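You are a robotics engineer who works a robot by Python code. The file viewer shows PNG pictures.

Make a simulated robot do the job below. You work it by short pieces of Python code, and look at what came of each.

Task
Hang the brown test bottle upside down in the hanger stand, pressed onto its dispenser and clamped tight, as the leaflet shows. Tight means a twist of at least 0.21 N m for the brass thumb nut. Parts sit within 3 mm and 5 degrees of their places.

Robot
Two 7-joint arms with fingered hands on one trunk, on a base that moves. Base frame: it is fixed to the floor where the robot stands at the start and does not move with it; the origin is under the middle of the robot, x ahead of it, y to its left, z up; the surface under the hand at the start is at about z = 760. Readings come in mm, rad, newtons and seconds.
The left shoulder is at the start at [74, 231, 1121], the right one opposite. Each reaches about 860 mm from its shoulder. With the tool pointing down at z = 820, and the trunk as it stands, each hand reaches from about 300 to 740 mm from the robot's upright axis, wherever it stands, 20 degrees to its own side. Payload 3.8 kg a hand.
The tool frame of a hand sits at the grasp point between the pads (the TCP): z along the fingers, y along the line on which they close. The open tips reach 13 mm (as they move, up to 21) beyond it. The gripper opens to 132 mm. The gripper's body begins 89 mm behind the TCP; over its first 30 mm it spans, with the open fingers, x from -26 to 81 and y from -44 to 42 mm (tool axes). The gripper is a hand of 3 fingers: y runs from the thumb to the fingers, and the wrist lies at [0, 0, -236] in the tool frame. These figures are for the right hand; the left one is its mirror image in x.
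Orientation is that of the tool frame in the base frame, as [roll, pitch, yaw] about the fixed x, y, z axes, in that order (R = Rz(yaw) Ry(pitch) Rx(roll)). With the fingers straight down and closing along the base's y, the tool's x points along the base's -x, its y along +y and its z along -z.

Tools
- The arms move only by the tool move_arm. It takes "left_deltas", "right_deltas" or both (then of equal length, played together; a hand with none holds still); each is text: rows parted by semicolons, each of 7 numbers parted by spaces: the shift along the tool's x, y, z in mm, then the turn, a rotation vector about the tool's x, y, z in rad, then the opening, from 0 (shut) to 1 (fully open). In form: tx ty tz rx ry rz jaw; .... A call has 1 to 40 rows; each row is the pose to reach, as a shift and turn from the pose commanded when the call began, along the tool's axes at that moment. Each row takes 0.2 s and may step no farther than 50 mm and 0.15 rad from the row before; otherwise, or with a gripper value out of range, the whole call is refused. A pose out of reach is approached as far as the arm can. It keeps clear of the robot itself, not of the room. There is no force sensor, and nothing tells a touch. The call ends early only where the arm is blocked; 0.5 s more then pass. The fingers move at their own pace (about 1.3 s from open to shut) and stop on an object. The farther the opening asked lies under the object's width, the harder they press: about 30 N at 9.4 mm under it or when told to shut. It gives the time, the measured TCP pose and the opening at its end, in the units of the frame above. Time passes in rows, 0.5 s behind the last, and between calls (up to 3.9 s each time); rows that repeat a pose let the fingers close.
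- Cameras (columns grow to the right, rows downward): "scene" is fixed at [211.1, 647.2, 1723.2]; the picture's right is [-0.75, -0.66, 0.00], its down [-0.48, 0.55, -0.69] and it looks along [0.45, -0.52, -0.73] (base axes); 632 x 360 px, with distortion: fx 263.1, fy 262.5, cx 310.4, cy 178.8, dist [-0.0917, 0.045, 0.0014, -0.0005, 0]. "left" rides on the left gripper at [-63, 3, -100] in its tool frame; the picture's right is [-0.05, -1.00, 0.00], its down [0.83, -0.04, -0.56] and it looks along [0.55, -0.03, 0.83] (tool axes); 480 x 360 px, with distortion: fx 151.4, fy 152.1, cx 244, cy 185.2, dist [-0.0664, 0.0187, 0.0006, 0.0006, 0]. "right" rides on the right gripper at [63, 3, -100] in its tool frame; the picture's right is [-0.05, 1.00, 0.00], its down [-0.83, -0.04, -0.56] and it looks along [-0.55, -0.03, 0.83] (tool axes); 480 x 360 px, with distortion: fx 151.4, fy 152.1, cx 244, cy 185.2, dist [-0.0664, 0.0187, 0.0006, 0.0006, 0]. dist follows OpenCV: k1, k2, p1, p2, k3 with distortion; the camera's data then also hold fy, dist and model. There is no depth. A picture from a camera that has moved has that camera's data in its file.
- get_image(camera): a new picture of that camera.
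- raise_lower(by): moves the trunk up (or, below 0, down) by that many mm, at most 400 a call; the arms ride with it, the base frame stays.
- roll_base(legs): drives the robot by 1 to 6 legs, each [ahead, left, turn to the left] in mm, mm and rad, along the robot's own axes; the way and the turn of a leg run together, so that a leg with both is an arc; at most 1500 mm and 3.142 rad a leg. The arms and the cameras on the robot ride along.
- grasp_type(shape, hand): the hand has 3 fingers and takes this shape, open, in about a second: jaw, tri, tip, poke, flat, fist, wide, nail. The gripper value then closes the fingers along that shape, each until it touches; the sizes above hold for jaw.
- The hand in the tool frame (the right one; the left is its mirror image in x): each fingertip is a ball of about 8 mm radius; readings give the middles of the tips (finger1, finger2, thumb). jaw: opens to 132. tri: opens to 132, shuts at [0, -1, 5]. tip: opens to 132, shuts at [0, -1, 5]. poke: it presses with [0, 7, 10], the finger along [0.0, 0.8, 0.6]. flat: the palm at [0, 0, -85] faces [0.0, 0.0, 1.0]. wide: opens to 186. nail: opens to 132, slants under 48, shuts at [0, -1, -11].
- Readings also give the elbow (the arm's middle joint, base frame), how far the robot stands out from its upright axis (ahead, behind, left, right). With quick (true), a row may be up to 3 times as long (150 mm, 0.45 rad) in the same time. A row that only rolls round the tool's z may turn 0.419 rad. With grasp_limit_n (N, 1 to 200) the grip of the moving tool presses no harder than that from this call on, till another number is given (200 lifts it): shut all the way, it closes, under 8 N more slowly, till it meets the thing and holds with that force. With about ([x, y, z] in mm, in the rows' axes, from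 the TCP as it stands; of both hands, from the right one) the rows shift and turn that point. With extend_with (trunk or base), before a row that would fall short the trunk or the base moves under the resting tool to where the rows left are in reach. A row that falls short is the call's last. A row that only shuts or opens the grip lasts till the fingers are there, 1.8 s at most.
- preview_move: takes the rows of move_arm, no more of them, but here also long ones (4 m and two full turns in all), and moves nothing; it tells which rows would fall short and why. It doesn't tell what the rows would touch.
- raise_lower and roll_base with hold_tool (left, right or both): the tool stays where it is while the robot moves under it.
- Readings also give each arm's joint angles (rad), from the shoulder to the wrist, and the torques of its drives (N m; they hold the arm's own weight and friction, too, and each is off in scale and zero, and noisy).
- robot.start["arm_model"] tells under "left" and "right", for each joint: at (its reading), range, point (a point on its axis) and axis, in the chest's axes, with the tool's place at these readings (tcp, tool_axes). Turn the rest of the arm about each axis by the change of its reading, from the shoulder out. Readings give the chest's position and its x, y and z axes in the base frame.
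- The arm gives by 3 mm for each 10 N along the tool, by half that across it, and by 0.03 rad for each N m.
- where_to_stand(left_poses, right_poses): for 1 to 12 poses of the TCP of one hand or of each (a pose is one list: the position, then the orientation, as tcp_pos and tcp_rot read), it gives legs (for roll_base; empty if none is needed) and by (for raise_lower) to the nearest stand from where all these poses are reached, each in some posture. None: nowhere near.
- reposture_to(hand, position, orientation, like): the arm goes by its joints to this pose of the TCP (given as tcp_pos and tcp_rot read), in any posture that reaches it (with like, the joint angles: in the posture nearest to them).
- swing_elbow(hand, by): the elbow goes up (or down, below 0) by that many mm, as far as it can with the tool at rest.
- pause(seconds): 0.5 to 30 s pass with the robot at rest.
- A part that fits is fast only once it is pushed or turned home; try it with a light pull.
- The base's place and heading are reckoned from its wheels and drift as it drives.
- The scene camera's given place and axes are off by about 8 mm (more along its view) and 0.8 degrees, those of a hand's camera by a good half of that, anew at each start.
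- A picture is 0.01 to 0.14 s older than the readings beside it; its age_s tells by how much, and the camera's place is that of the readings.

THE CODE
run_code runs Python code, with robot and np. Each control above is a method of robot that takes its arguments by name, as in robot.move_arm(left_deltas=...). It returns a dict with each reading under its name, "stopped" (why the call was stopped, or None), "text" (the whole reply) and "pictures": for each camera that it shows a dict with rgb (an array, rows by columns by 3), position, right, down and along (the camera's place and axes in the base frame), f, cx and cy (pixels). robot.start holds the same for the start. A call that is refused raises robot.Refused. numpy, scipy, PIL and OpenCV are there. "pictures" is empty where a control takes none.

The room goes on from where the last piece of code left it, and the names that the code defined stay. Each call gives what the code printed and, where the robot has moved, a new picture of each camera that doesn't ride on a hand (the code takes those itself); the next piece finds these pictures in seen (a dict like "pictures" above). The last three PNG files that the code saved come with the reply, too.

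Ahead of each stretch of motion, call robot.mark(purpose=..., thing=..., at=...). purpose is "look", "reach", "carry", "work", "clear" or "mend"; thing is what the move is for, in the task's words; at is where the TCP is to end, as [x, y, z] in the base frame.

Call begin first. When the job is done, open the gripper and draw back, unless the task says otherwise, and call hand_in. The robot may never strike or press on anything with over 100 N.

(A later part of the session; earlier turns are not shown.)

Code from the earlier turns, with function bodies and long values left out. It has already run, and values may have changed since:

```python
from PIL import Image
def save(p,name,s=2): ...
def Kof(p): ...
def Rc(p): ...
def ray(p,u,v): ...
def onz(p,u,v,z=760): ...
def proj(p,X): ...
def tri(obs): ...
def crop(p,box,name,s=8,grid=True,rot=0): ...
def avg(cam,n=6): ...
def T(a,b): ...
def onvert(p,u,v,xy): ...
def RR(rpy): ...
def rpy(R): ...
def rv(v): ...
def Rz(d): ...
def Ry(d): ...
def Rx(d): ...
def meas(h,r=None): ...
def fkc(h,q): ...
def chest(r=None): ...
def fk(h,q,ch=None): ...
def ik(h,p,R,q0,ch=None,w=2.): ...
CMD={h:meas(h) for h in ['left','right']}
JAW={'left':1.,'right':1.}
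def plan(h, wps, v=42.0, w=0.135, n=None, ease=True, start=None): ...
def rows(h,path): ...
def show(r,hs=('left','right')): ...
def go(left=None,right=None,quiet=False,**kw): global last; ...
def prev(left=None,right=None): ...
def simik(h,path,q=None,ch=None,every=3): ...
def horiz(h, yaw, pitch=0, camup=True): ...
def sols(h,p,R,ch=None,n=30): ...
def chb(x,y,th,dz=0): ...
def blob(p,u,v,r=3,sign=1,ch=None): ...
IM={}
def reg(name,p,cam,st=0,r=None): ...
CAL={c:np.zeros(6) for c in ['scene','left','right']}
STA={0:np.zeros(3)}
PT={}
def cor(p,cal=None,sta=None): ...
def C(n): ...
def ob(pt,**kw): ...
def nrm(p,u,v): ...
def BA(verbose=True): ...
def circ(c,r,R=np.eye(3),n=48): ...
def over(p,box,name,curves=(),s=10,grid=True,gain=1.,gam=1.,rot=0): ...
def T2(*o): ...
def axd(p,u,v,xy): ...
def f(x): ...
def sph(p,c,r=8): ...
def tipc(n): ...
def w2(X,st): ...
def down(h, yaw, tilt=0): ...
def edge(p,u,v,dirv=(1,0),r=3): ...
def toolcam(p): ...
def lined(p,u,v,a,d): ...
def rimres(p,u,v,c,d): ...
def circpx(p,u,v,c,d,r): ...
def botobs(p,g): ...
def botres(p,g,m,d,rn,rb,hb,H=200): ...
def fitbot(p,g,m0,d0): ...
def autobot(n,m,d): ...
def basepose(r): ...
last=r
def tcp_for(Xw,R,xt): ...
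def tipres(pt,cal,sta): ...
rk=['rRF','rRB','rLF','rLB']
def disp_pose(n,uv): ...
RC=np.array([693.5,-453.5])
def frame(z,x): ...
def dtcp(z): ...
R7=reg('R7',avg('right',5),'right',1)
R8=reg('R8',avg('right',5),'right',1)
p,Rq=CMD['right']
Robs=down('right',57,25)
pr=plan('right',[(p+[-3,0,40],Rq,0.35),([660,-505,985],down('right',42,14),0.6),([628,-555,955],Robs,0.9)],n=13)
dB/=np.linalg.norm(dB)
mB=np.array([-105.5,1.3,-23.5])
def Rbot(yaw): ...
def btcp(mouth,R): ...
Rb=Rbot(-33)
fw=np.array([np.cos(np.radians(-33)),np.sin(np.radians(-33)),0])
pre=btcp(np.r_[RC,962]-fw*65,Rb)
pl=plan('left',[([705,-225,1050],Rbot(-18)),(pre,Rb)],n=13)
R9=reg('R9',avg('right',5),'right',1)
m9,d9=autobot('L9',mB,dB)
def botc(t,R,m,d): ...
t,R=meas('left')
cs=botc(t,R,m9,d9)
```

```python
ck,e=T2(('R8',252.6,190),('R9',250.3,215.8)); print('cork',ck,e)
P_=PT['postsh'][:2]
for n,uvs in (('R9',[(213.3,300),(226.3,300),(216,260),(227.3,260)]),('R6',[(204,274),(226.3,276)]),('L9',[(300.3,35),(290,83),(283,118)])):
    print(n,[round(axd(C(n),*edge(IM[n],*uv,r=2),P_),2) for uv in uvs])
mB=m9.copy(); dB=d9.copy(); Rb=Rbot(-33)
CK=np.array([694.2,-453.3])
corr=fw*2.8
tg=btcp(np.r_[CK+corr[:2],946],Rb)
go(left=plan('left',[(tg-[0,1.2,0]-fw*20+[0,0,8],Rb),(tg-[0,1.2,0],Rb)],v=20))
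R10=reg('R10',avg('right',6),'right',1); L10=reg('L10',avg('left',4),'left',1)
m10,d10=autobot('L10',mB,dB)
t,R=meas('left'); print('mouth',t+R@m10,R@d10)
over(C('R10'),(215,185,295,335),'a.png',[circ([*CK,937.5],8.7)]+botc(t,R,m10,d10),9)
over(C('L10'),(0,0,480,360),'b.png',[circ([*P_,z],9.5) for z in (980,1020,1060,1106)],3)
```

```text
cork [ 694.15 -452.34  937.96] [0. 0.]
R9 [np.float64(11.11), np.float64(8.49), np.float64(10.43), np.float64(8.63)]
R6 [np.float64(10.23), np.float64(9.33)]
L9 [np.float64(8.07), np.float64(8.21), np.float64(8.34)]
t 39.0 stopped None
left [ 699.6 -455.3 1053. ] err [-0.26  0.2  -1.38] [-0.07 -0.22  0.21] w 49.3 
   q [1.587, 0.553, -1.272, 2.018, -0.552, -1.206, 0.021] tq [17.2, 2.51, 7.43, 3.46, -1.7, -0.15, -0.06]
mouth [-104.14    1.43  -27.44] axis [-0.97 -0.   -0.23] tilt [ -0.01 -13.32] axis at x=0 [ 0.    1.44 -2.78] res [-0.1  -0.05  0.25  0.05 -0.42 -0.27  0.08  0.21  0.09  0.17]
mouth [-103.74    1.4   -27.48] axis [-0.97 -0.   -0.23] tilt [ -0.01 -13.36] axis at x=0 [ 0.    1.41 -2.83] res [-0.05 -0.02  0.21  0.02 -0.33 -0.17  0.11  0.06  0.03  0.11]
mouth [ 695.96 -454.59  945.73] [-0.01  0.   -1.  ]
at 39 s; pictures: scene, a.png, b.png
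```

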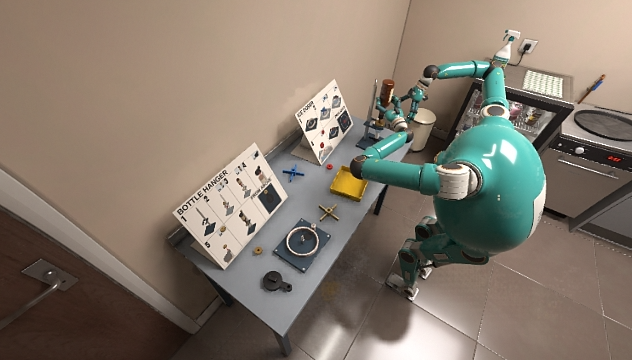

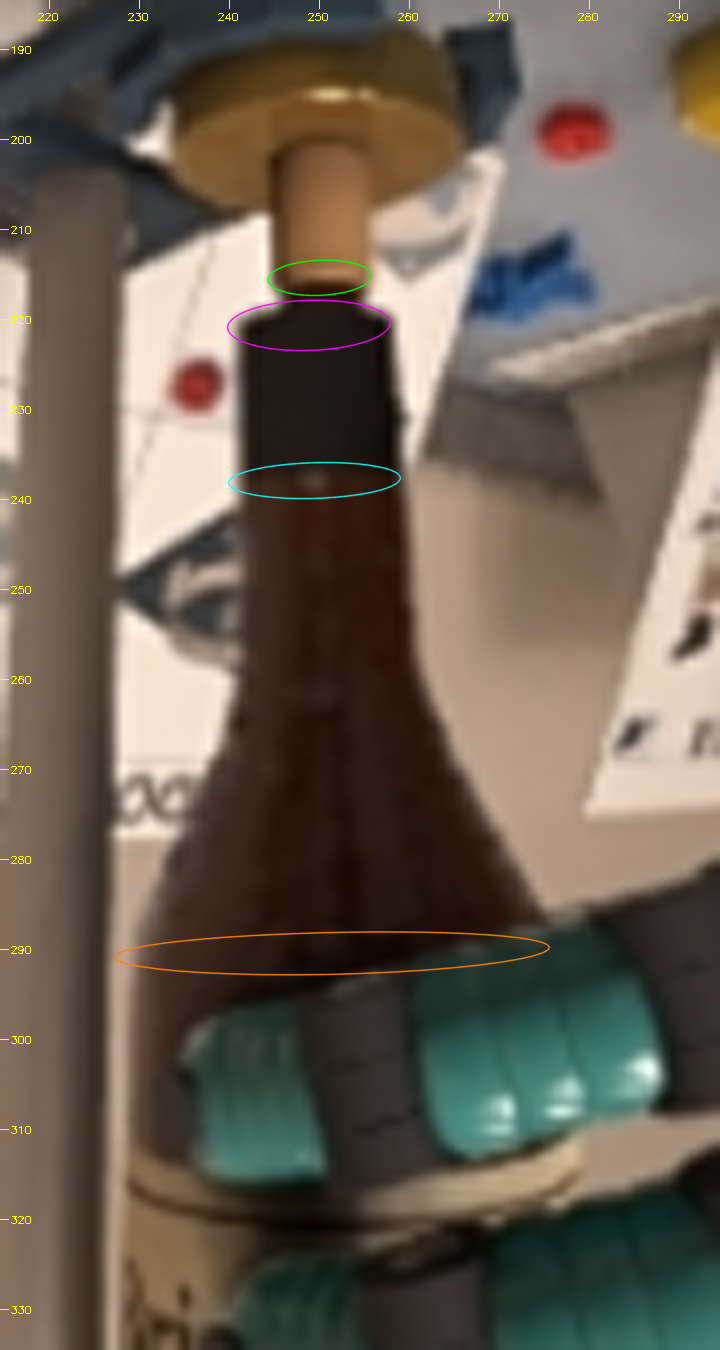

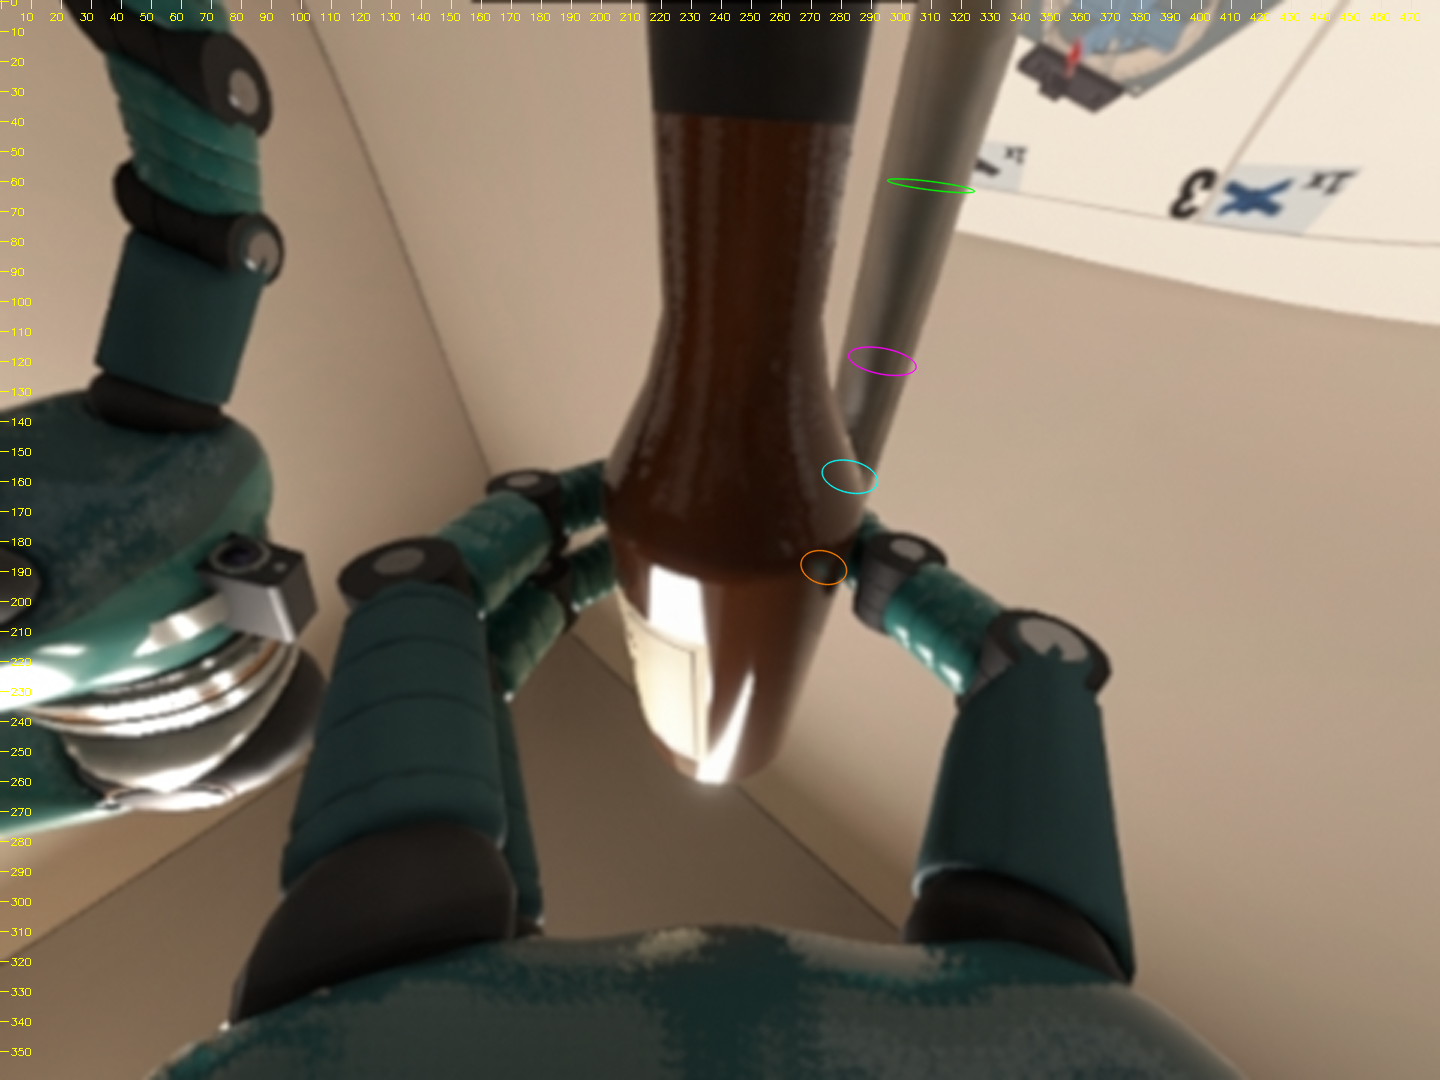

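```python
robot.mark(purpose='work',thing='brown test bottle onto its dispenser',at=(CMD['left'][0]-[0,0,34]).round().tolist())
p=CMD['left'][0]-np.r_[fw[:2]*0.8,0]
go(left=plan('left',[(p-[0,0,20],None)],v=6))
R11=reg('R11',avg('right',4),'right',1); L11=reg('L11',avg('left',3),'left',1)
m11,d11=autobot('L11',m10,d10)
t,R=meas('left'); print('mouth',t+R@m11,R@d11)
over(C('R11'),(205,130,295,300),'a.png',[circ([*CK,937.5],8.7)]+botc(t,R,m11,d11),8)
```

```text
t 40.3 stopped None
left [ 701.1 -455.4 1034.5] err [ 1.91 -0.33  0.12] [-0.02 -0.05  0.26] w 49.3 
   q [1.548, 0.543, -1.29, 1.995, -0.604, -1.192, 0.044] tq [16.94, 1.87, 7.35, 3.26, -1.87, -0.1, 0.02]
mouth [-103.17    1.7   -29.31] axis [-0.97 -0.   -0.24] tilt [ -0.08 -13.66] axis at x=0 [ 0.    1.85 -4.23] res [-0.07 -0.05 -0.01  0.48 -0.   -0.79 -0.41  0.23  0.16  0.02  0.29]
mouth [-102.9     1.74  -29.27] axis [-0.97 -0.   -0.24] tilt [ -0.02 -13.67] axis at x=0 [ 0.    1.77 -4.24] res [-0.05 -0.06 -0.02  0.4   0.02 -0.65 -0.37  0.12  0.18  0.1   0.25]
mouth [ 695.33 -453.84  927.67] [-0.01  0.01 -1.  ]
at 40 s; pictures: scene, a.png
```

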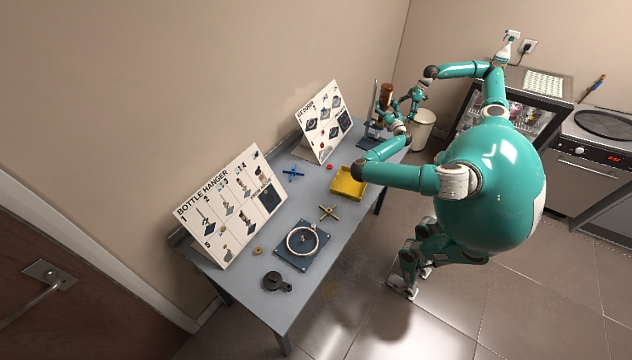

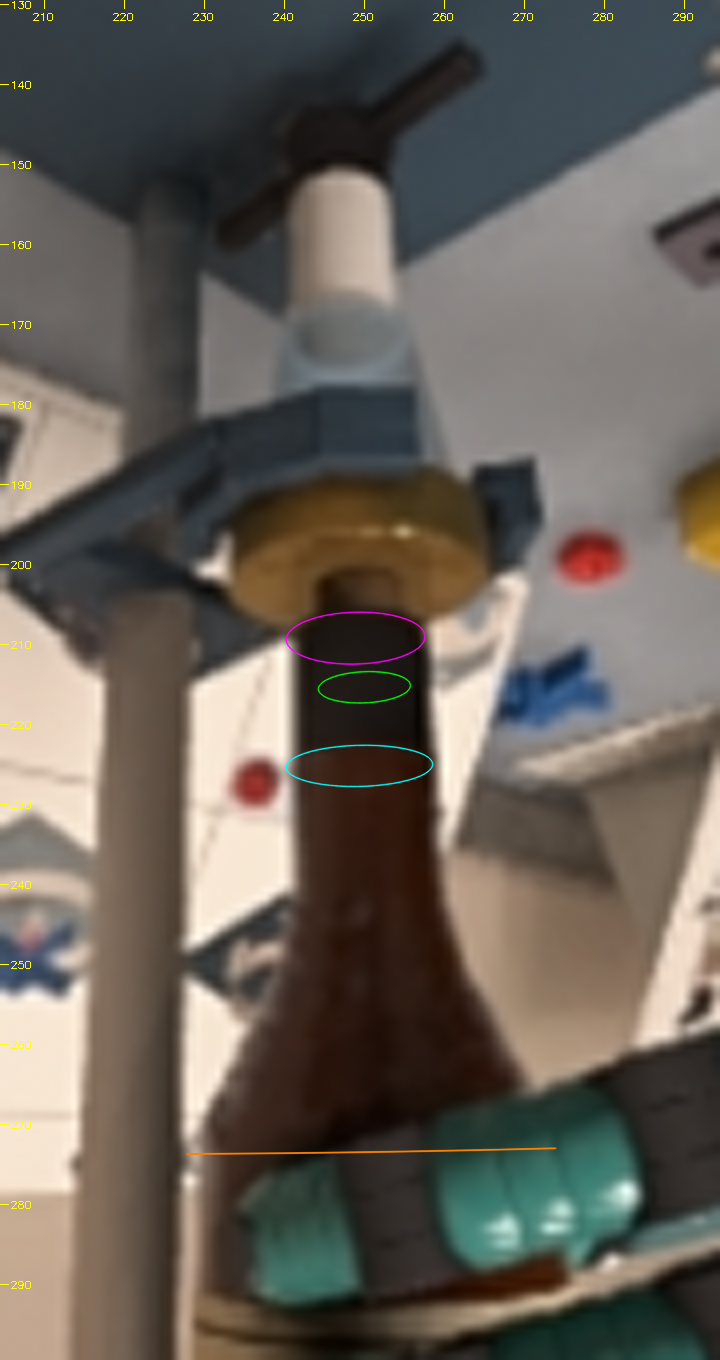

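```python
def look_bot(tag,m,d):
    reg('R'+tag,avg('right',4),'right',1); reg('L'+tag,avg('left',3),'left',1)
    m,d=autobot('L'+tag,m,d); t,R=meas('left'); print('mouth',t+R@m,R@d)
    a=over(C('R'+tag),(215,170,285,300),None,[],8,gain=1.4); b=over(C('L'+tag),(150,0,340,260),None,[],4)
    Image.fromarray(np.hstack([a,b])).save('a.png'); return m,d
p=CMD['left'][0]
go(left=plan('left',[(p-[0,0,13],None)],v=4))
m12,d12=look_bot('12',m11,d11)
```

```text
t 41.4 stopped None
left [ 699.6 -454.  1024.6] err [0.41 1.07 3.22] [-0.19 -0.35  0.37] w 49.3 
   q [1.525, 0.538, -1.3, 1.979, -0.641, -1.182, 0.059] tq [13.68, 1.63, 4.55, 1.94, -0.58, -0.05, 0.08]
mouth [-102.45    2.43  -29.08] axis [-0.97 -0.   -0.24] tilt [ -0.08 -14.13] axis at x=0 [ 0.    2.58 -3.29] res [-0.05 -0.03 -0.04  0.25  0.12 -0.43 -0.33  0.05  0.09  0.02  0.17]
mouth [-102.44    2.48  -28.73] axis [-0.97 -0.   -0.24] tilt [ -0.08 -14.01] axis at x=0 [ 0.    2.63 -3.18] res [-0.06  0.03 -0.01 -0.08  0.3   0.14 -0.39 -0.26  0.22  0.58  0.36  0.1 ]
mouth [ 694.34 -453.61  918.31] [-0.01  0.01 -1.  ]
at 41 s; pictures: scene, a.png
```

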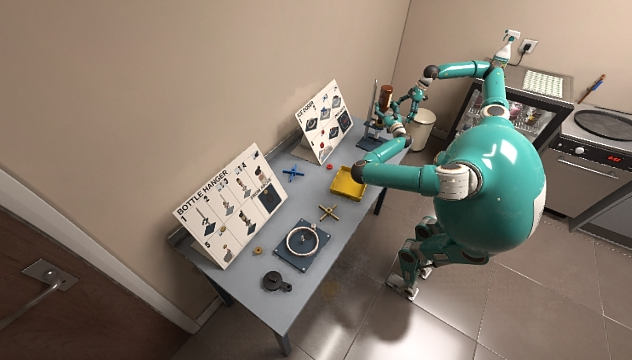

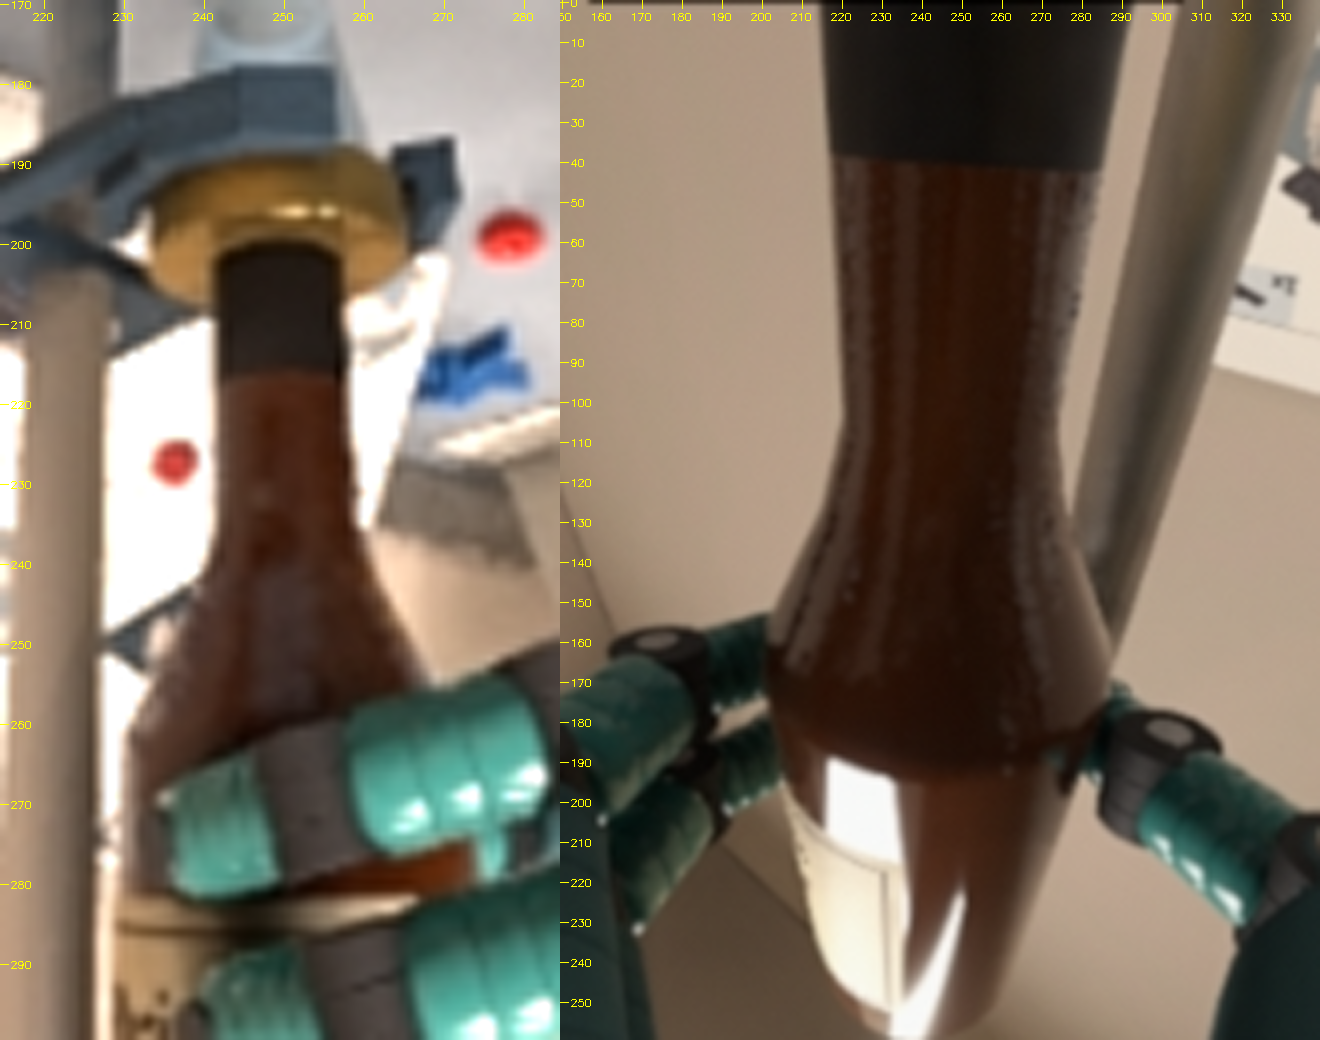

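```python
def gap(n):
    p=C(n); e=edge(IM[n],249.5,199,(0,1),r=3.5); b=edge(IM[n],249.8,214.5,(0,1),r=4)
    v=CK-p['position'][:2]; v/=np.linalg.norm(v)
    return e,onvert(p,*e,CK-v*13.2)[2],b,onvert(p,*b,CK-v*13.2)[2]
print(gap('R12'))
v=CK-C('R12')['position'][:2]; v/=np.linalg.norm(v)
print('collar top near edge z',onvert(C('R9'),*edge(R9,257,195.3,(0,1),r=2),CK-v*25.3),'cork foot',onvert(C('R9'),*edge(R9,249.6,199,(0,1),r=2),CK-v*8.7),'far edge',onvert(C('R9'),*edge(R9,240,207.3,(0,1),r=2),CK+v*21))
p=CMD['left'][0]
go(left=plan('left',[(p-[0,0,6],None)],v=3))
m13,d13=look_bot('13',m12,d12); print(gap('R13'))
```

```text
((np.float64(249.5), np.float64(196.7)), np.float64(913.0345902923253), (np.float64(249.8), np.float64(215.8)), np.float64(943.0641003593535))
collar top near edge z [ 670.37 -468.75  916.93] cork foot [ 688.96 -460.27  917.16] far edge [ 718.7  -445.56  918.66]
t 42.4 stopped None
left [ 699.6 -454.5 1023.2] err [0.41 0.57 7.82] [-0.36 -0.79  0.1 ] w 49.3 
   q [1.534, 0.539, -1.314, 1.977, -0.654, -1.189, 0.077] tq [8.45, 2.9, 0.77, 0.75, 1.6, -0.22, 0.06]
mouth [-102.29    1.62  -29.06] axis [-0.97 -0.   -0.23] tilt [ -0.18 -13.45] axis at x=0 [ 0.    1.96 -4.6 ] res [-0.09 -0.01 -0.02  0.44  0.08 -0.67 -0.4   0.04  0.07  0.    0.22]
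mouth [-102.19    1.53  -29.58] axis [-0.97 -0.   -0.23] tilt [ -0.15 -13.58] axis at x=0 [ 0.    1.81 -4.9 ] res [-0.05 -0.   -0.01  0.26  0.08 -0.52 -0.39  0.01  0.    0.04  0.22]
mouth [ 694.92 -453.12  916.91] [ 0.  0. -1.]
((np.float64(249.5), np.float64(196.7)), np.float64(913.494317205046), (np.float64(249.8), np.float64(216.20000000000002)), np.float64(944.10045312576))
at 42 s; pictures: scene, a.png
```

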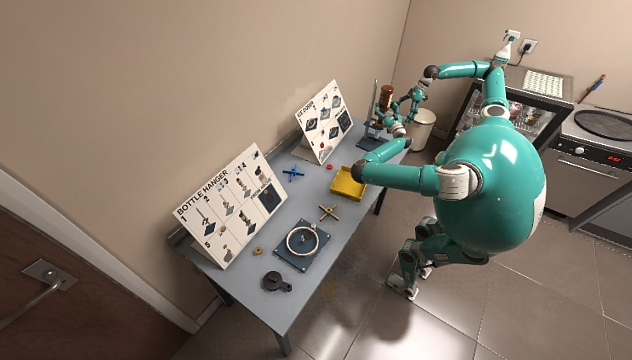

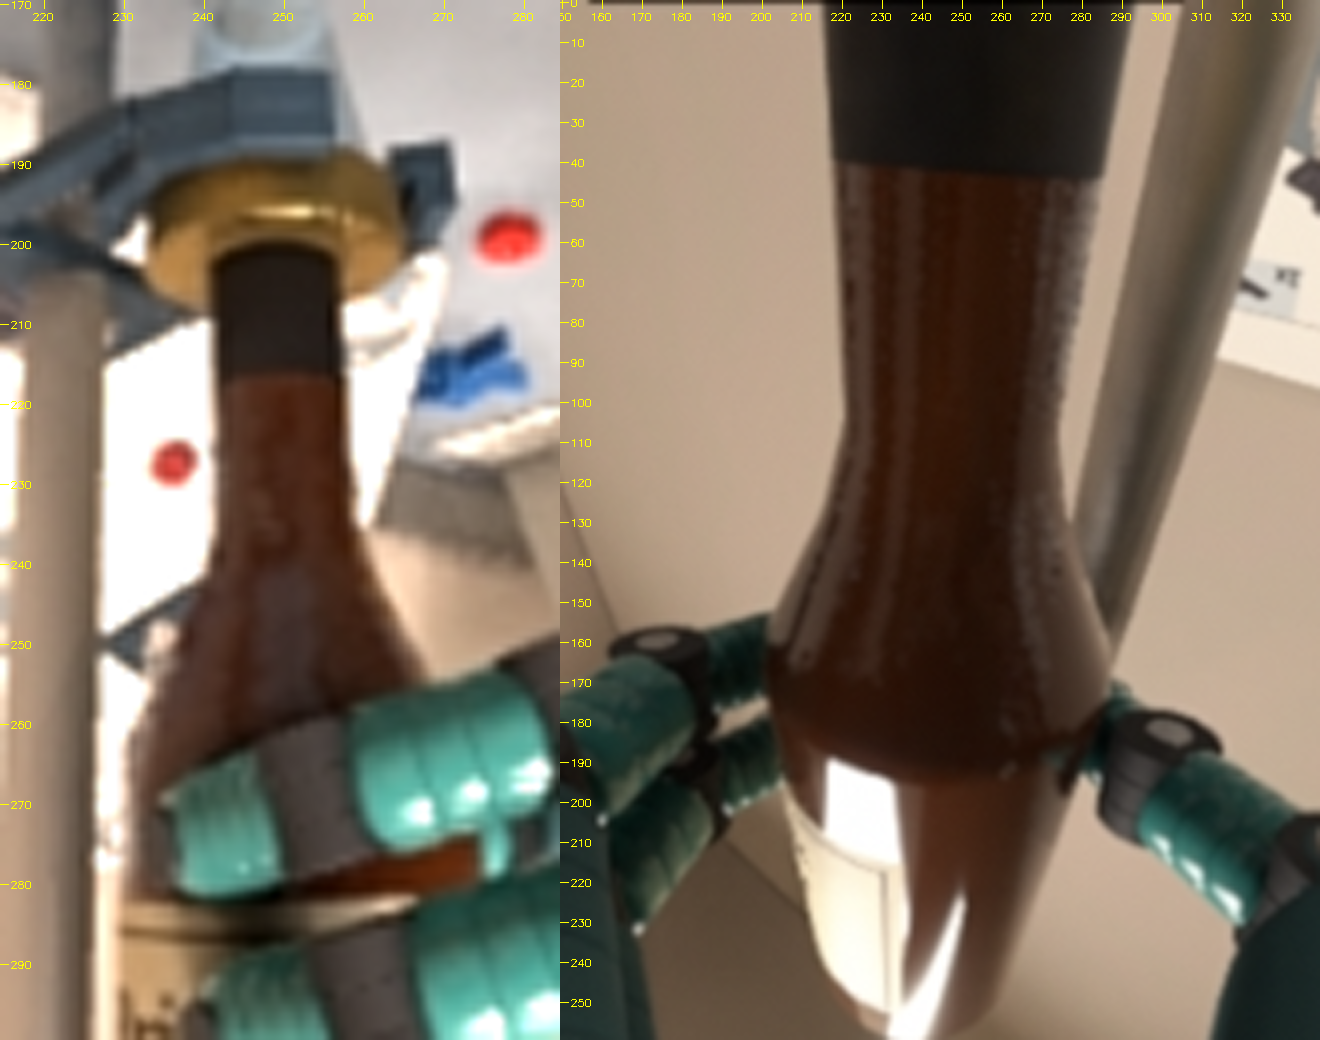

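```python
R13=reg('R13',avg('right',12),'right',1)
ims=[over(IM[n],(228,184,272,226),None,[],12,gain=1.5) for n in ('R9','R11','R13')]
Image.fromarray(np.hstack(ims)).save('a.png')
for n in ('R9','R10','R11','R12','R13'):
    a=np.asarray(IM[n]['rgb'],float); print(n,blob(IM[n],278.4,199.5,4,1,[1,-.5,-.5]))
    print(np.round(a[192:226,248:252].mean(1)[:,0]).astype(int))
```

```text
R9 (np.float64(278.45), np.float64(199.84))
[ 85  87 109 178 130 120 121 111  94 118 130 136 141 146 153 160 166 168 174 178 181 182 180 202 210 210 205 188 205 246 249 247 247 247]
R10 (np.float64(278.36), np.float64(199.9))
[ 85  88 108 173 126 115 116 107  88 107 119 124 129 134 140 145 149 151 154 155 153 150 146 150  79  40  38  35  33  32  31  32  32  32]
R11 (np.float64(278.37), np.float64(199.94))
[ 84  92  95 104 128 106 103 100  89  66  70  70  67  56  37  29  28  29  30  31  31  32  32  31  31  31  30  30  29  30  35  47  52  55]
R12 (np.float64(278.48), np.float64(199.83))
[ 86  92  94 109 136  89  76  63  32  21  24  24  24  24  25  26  26  27  27  28  29  29  30  33  44  54  55  56  54  51  49  50  50  50]
R13 (np.float64(278.21), np.float64(199.92))
[ 65  72  76 101 148  88  74  65  32  20  22  23  24  24  24  24  25  26  26  27  27  27  28  29  38  52  53  51  50  50  49  48  48  48]
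at 42 s; pictures: a.png
```

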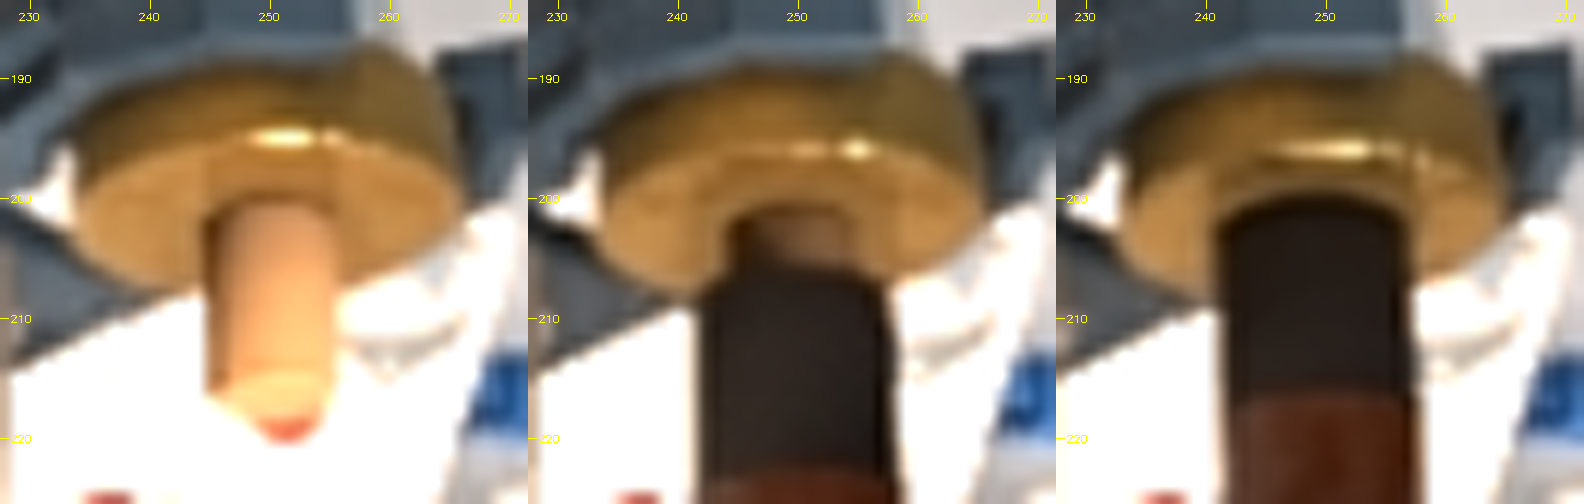

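```python
p=CMD['left'][0]; pseat=p+[0,0,7.8]
go(left=plan('left',[(p+[0,0,14],None)],v=7))
m14,d14=look_bot('14',m13,d13)
ims=[over(IM[n],(222,130,278,226),None,[],10,gain=1.5) for n in ('R13','R14')]
Image.fromarray(np.hstack(ims)).save('b.png')
```

```text
t 43.6 stopped None
left [ 699.1 -455.  1028.8] err [-0.09  0.07 -0.58] [-0.06 -0.16  0.26] w 49.3 
   q [1.545, 0.545, -1.3, 1.995, -0.616, -1.196, 0.052] tq [17.78, 2.58, 7.66, 3.56, -1.87, -0.07, -0.03]
mouth [-102.25    1.07  -28.22] axis [-0.97 -0.   -0.24] tilt [ -0.09 -13.71] axis at x=0 [ 0.    1.23 -3.27] res [-0.09 -0.05 -0.05  0.55 -0.03 -0.79 -0.33  0.22  0.03  0.21  0.25]
mouth [-102.03    0.98  -27.25] axis [-0.97 -0.   -0.23] tilt [ -0.08 -13.39] axis at x=0 [ 0.    1.11 -2.96] res [-0.08  0.01  0.09  0.51  0.15 -0.47 -0.23  0.67  0.82  0.22  0.01]
mouth [ 695.43 -453.83  923.26] [-0.01  0.01 -1.  ]
at 44 s; pictures: scene, a.png, b.png
```

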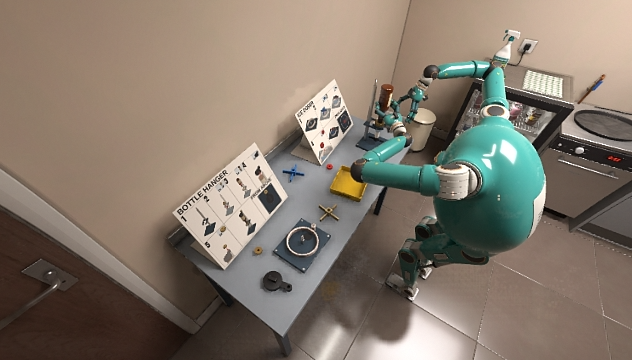

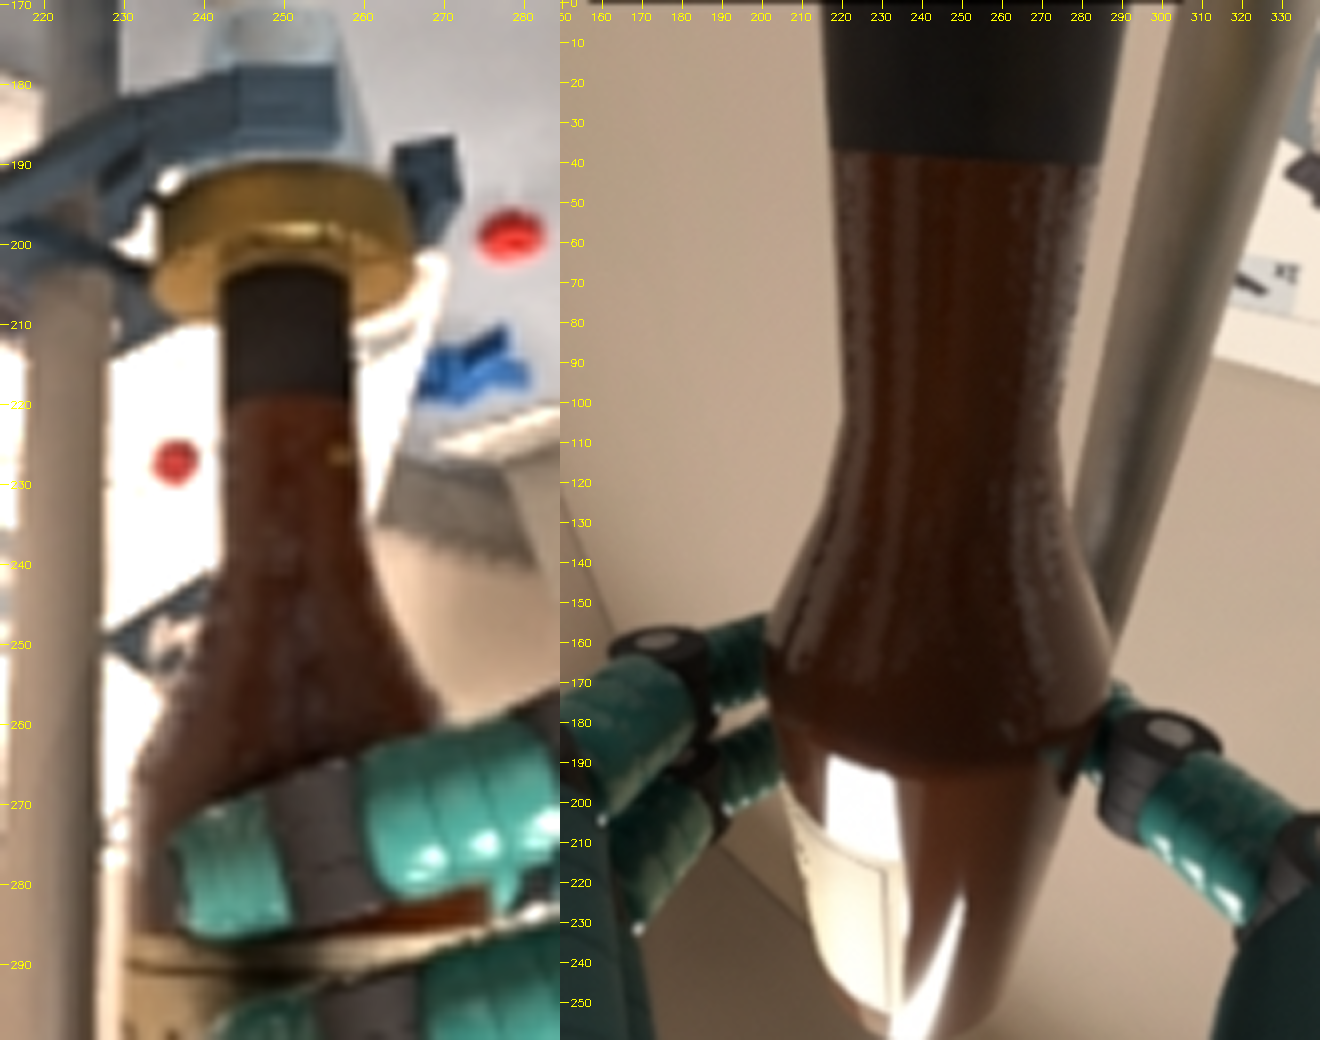

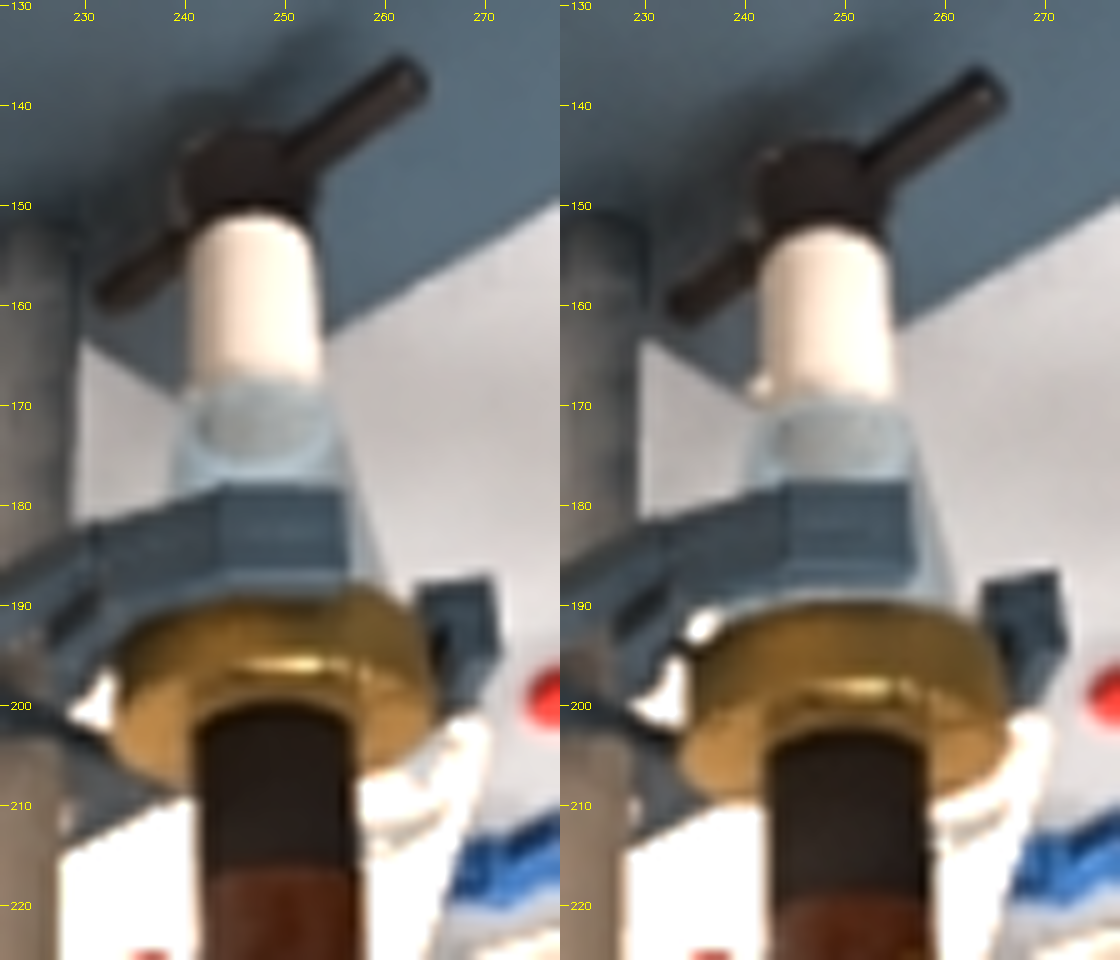

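```python
p=CMD['left'][0]+np.r_[fw[:2]*0.8,0]
go(left=plan('left',[(p-[0,0,15.5],None)],v=5))
m15,d15=look_bot('15',m14,d14)
ims=[over(IM[n],(222,130,278,226),None,[],10,gain=1.5) for n in ('R13','R15')]
Image.fromarray(np.hstack(ims)).save('b.png')
for n in ('R13','R15'):
    a=np.asarray(IM[n]['rgb'],float); print(n,blob(IM[n],278.4,199.5,4,1,[1,-.5,-.5]))
    print(np.round(a[192:226,248:252].mean(1)[:,0]).astype(int))
```

```text
t 44.8 stopped None
left [ 698.5 -454.4 1023.8] err [-1.36  1.1   9.92] [-0.34 -0.8   0.16] w 49.3 
   q [1.525, 0.536, -1.307, 1.974, -0.66, -1.183, 0.07] tq [8.09, 2.07, 1.07, 0.35, 1.69, 0.08, 0.13]
mouth [-102.28    1.23  -27.96] axis [-0.97 -0.   -0.24] tilt [ -0.17 -13.85] axis at x=0 [ 0.    1.54 -2.75] res [-0.1   0.04 -0.03 -0.05  0.3   0.05 -0.41 -0.25  0.06  0.25  0.34  0.14]
mouth [-102.28    1.23  -28.16] axis [-0.97 -0.   -0.24] tilt [ -0.17 -13.92] axis at x=0 [ 0.    1.54 -2.81] res [-0.1   0.04 -0.06 -0.07  0.4   0.08 -0.51 -0.3   0.14  0.09  0.26  0.15]
mouth [ 695.19 -453.49  917.76] [-0.    0.01 -1.  ]
R13 (np.float64(278.21), np.float64(199.92))
[ 65  72  76 101 148  88  74  65  32  20  22  23  24  24  24  24  25  26  26  27  27  27  28  29  38  52  53  51  50  50  49  48  48  48]
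R15 (np.float64(278.23), np.float64(199.77))
[78 87 89 92 96 77 76 62 32 21 23 24 25 25 25 26 26 27 27 28 28 28 29 32 45 54 56 56 55 50 49 49 48 47]
at 45 s; pictures: scene, a.png, b.png
```

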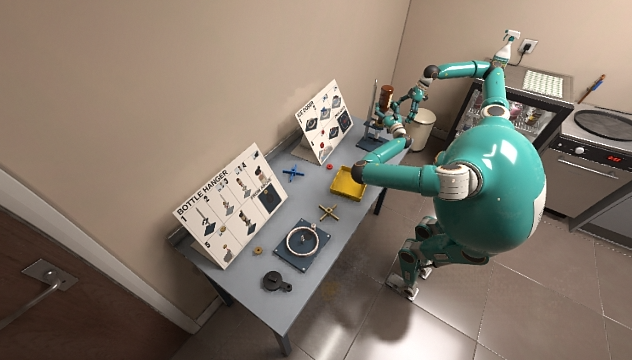

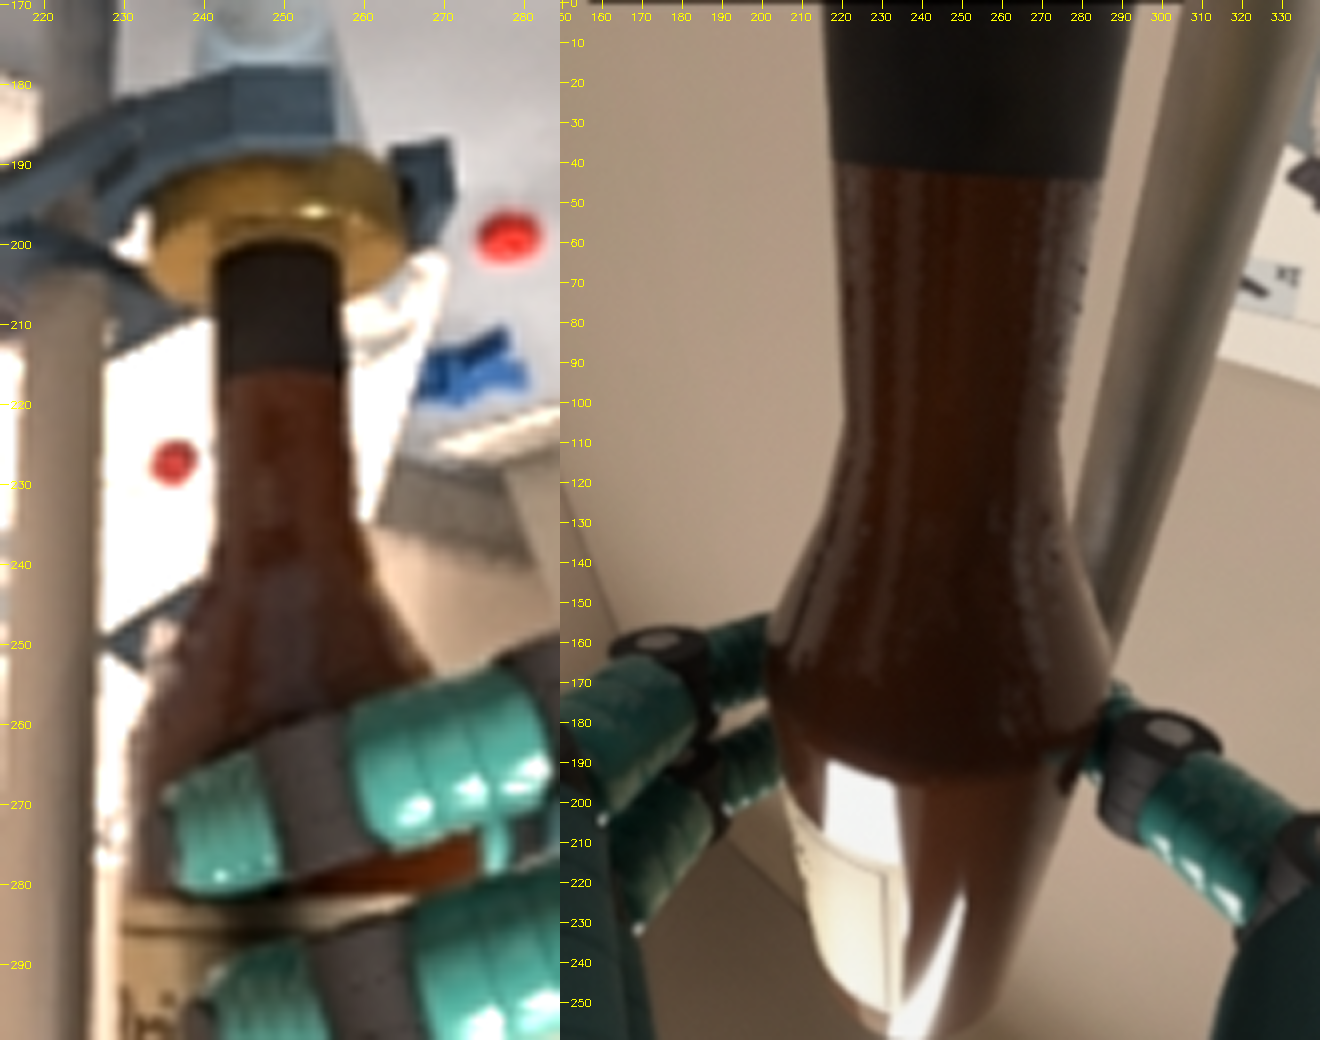

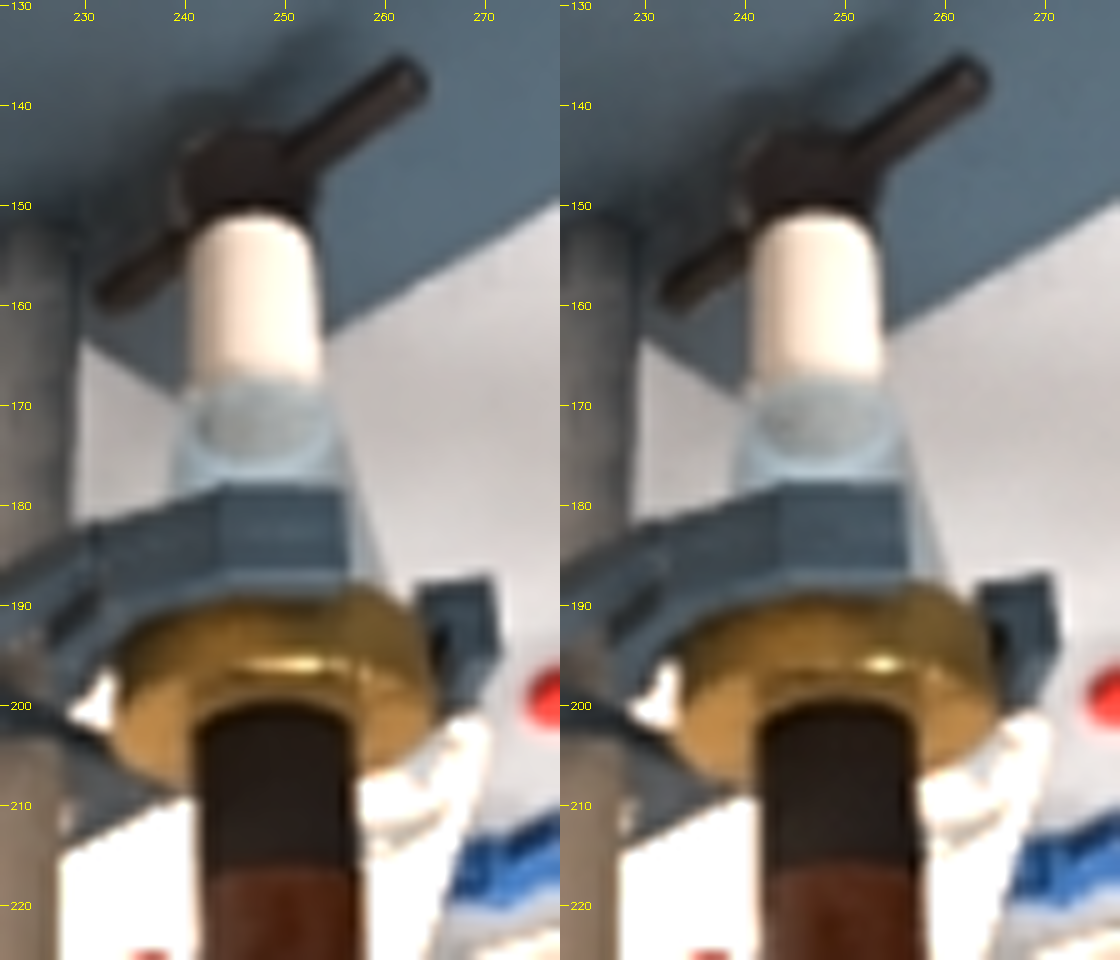

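```python
print('cap centre',onz(C('S0'),272.3,280,785),'tab',onz(C('S0'),272,277.8,797),'hole',PT['caphole'],'nut',PT['nut'])
print(last['robot x, y, heading'])
q=np.array(last['left_joint angles']); ch=chb(150,-314,0)
for nm,ch_,p,R in [('back',chb(150,-314,0),[610,-395,1030],Rb),('mid',chb(150,-314,0),[590,-300,1010],horiz('left',-10,40,False)),('hover',chb(150,-314,0),[590,-220,940],down('left',13,0)),('cap',chb(120,370,0),[552,457,800],down('left',13,0)),
   ('t1',chb(120,370,0),[560,560,950],down('left',70,0)),('t2',chb(120,370,0),[560,560,1100],down('left',130,0)),('place',chb(200,-420,0,80),[694,-453,1140],down('left',187,0))]:
    q,e=ik('left',np.array(p),R,q,ch_); print(nm,q,round(e,1),fk('left',q,ch_)[2][3])
sols('left',[694,-453,1170],down('left',187,0),chb(200,-420,0,80),n=20)
print(robot.where_to_stand(left_poses=[[694,-453,1170,*rpy(down('left',187,0))]],right_poses=[[757,-445,1170,*rpy(down('right',y,0))] for y in (0,90,180,270)])['text'])
```

```text
cap centre [547.12 468.33 785.  ] tab [549.4 465.9 797. ] hole [491.24 443.91 775.36] nut [682.84 420.38 773.44]
[150.7, -314.5, -0.012]
back [ 1.44  0.65 -1.35  2.35 -0.68 -1.38 -0.06] 0.0 [508.32  14.78 959.85]
mid [ 1.85  0.7  -0.99  2.44  0.86 -2.01  0.11] 0.1 [ 547.49   -9.46 1099.  ]
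hover [ 1.63  0.81 -0.74  1.96  1.55 -2.01  0.1 ] 0.0 [ 526.51   44.23 1051.2 ]
cap [ 1.4   0.78 -0.92  1.99  1.26 -1.8   0.04] 0.0 [470.7  739.15 978.95]
t1 [ 1.54  1.11 -0.67  2.04  1.65 -1.95  0.91] 0.0 [ 448.03  813.29 1073.17]
t2 [ 2.07  1.21 -0.9   1.82  1.98 -2.01  1.91] 0.0 [ 442.49  798.91 1199.92]
place [ 2.25  0.59 -1.16  1.32  1.82 -1.84  2.99] 0.0 [ 588.5  -186.54 1290.49]
[ 2.21  0.52 -0.95  1.25  1.69 -2.01  2.99] [ 592.06 -203.15 1277.22]
[ 2.21  0.52 -0.95  1.25  1.69 -2.01  2.99] [ 592.06 -203.15 1277.22]
[ 2.45  0.62 -1.42  1.26  2.04 -1.73  2.9 ] [ 564.45 -189.96 1347.04]
[ 2.47  0.62 -1.45  1.26  2.06 -1.71  2.89] [ 562.08 -190.2  1351.39]
[ 2.21  0.52 -0.95  1.25 -1.45  2.01 -0.16] [ 592.05 -203.2  1277.24]
[ 2.24  0.54 -1.02  1.25 -1.39  1.96 -0.16] [ 589.21 -199.32 1287.48]
[ 2.41  0.61 -1.34  1.26 -1.16  1.77 -0.22] [ 570.21 -190.02 1335.79]
[ 2.48  0.62 -1.46  1.26 -1.07  1.7  -0.26] [ 561.26 -190.36 1352.86]
[ 2.6   0.62 -1.67  1.26 -0.91  1.6  -0.33] [ 543.51 -195.76 1381.06]
legs: [[225.0, 0.0, 0.0], [0.0, 0.0, -0.262]]
by: 0.0
at 45 s; pictures: scene
```

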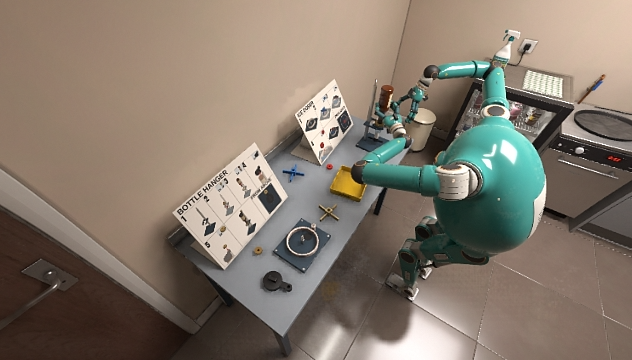

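```python
print('thing on floor at left',onz(C('L0'),15,87,0))
p,Rq=CMD['left']; pu=p+[0,0,9]
JAW['left']=0.68
pl=plan('left',[(pu-fw*100,Rq,0.68),([590,-310,1000],horiz('left',-10,35,False),0.68),([568,-217,905],down('left',15,0),0.68)],start=(pu,Rq))
JAW['left']=0.
pr=plan('right',[([600,-560,950],down('right',35,15),0.45),([578,-550,945],down('right',0,5),0.45)],n=len(pl))
print(len(pl)); prev(left=pl,right=pr); q=simik('left',pl,every=3)
```

```text
thing on floor at left [ 288.49 1952.33    0.  ]
19
left hand would fall short: row 10, 11, 12, 13, 14, 15, 16, 17, 18, 19 (row 10: the arm would meet the robot's body; short by 11.0 mm and 0.105 rad; another posture of the arm reaches the last pose; with extend_with the robot looks for a place from which the rows are in reach)
left fingertips at the last pose, as now bent (base frame): [[565.0, -250.0, 900.0], [589.0, -245.0, 900.0], [560.0, -184.0, 902.0]]
right fingertips at the last pose, as now bent (base frame): [[567.0, -482.0, 938.0], [591.0, -482.0, 941.0], [579.0, -618.0, 941.0]]
0 [ 682.79 -444.42 1022.88] [ 1.51  0.56 -1.31  2.06 -0.64 -1.22  0.04] 0.0 elbow [530.57 -22.56 969.97]
3 [ 612.14 -387.55 1019.49] [ 1.44  0.63 -1.31  2.41 -0.53 -1.51 -0.14] 0.0 elbow [519.12   3.66 958.26]
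6 [ 601.05 -348.72 1009.73] [ 1.2   0.33 -0.87  2.51 -0.25 -1.86 -0.67] 0.5 elbow [474.47 -59.75 875.25]
9 [ 589.98 -309.91  999.91] [ 0.91 -0.4  -0.5   2.45 -0.72 -2.01 -1.57] 8.4 elbow [ 335.64 -246.1   835.81]
12 [ 581.74 -275.07  964.32] [ 0.78 -0.4  -0.4   2.39 -0.71 -2.01 -1.49] 69.1 elbow [ 308.76 -235.72  819.57]
15 [ 573.49 -240.23  928.73] [ 0.69 -0.4  -0.24  2.31 -0.65 -2.01 -1.41] 128.4 elbow [ 291.25 -227.13  809.92]
18 [ 568. -217.  905.] [ 0.69 -0.4  -0.09  2.19 -0.61 -2.01 -1.38] 166.5 elbow [ 294.17 -223.49  808.61]
at 45 s; pictures: scene
```

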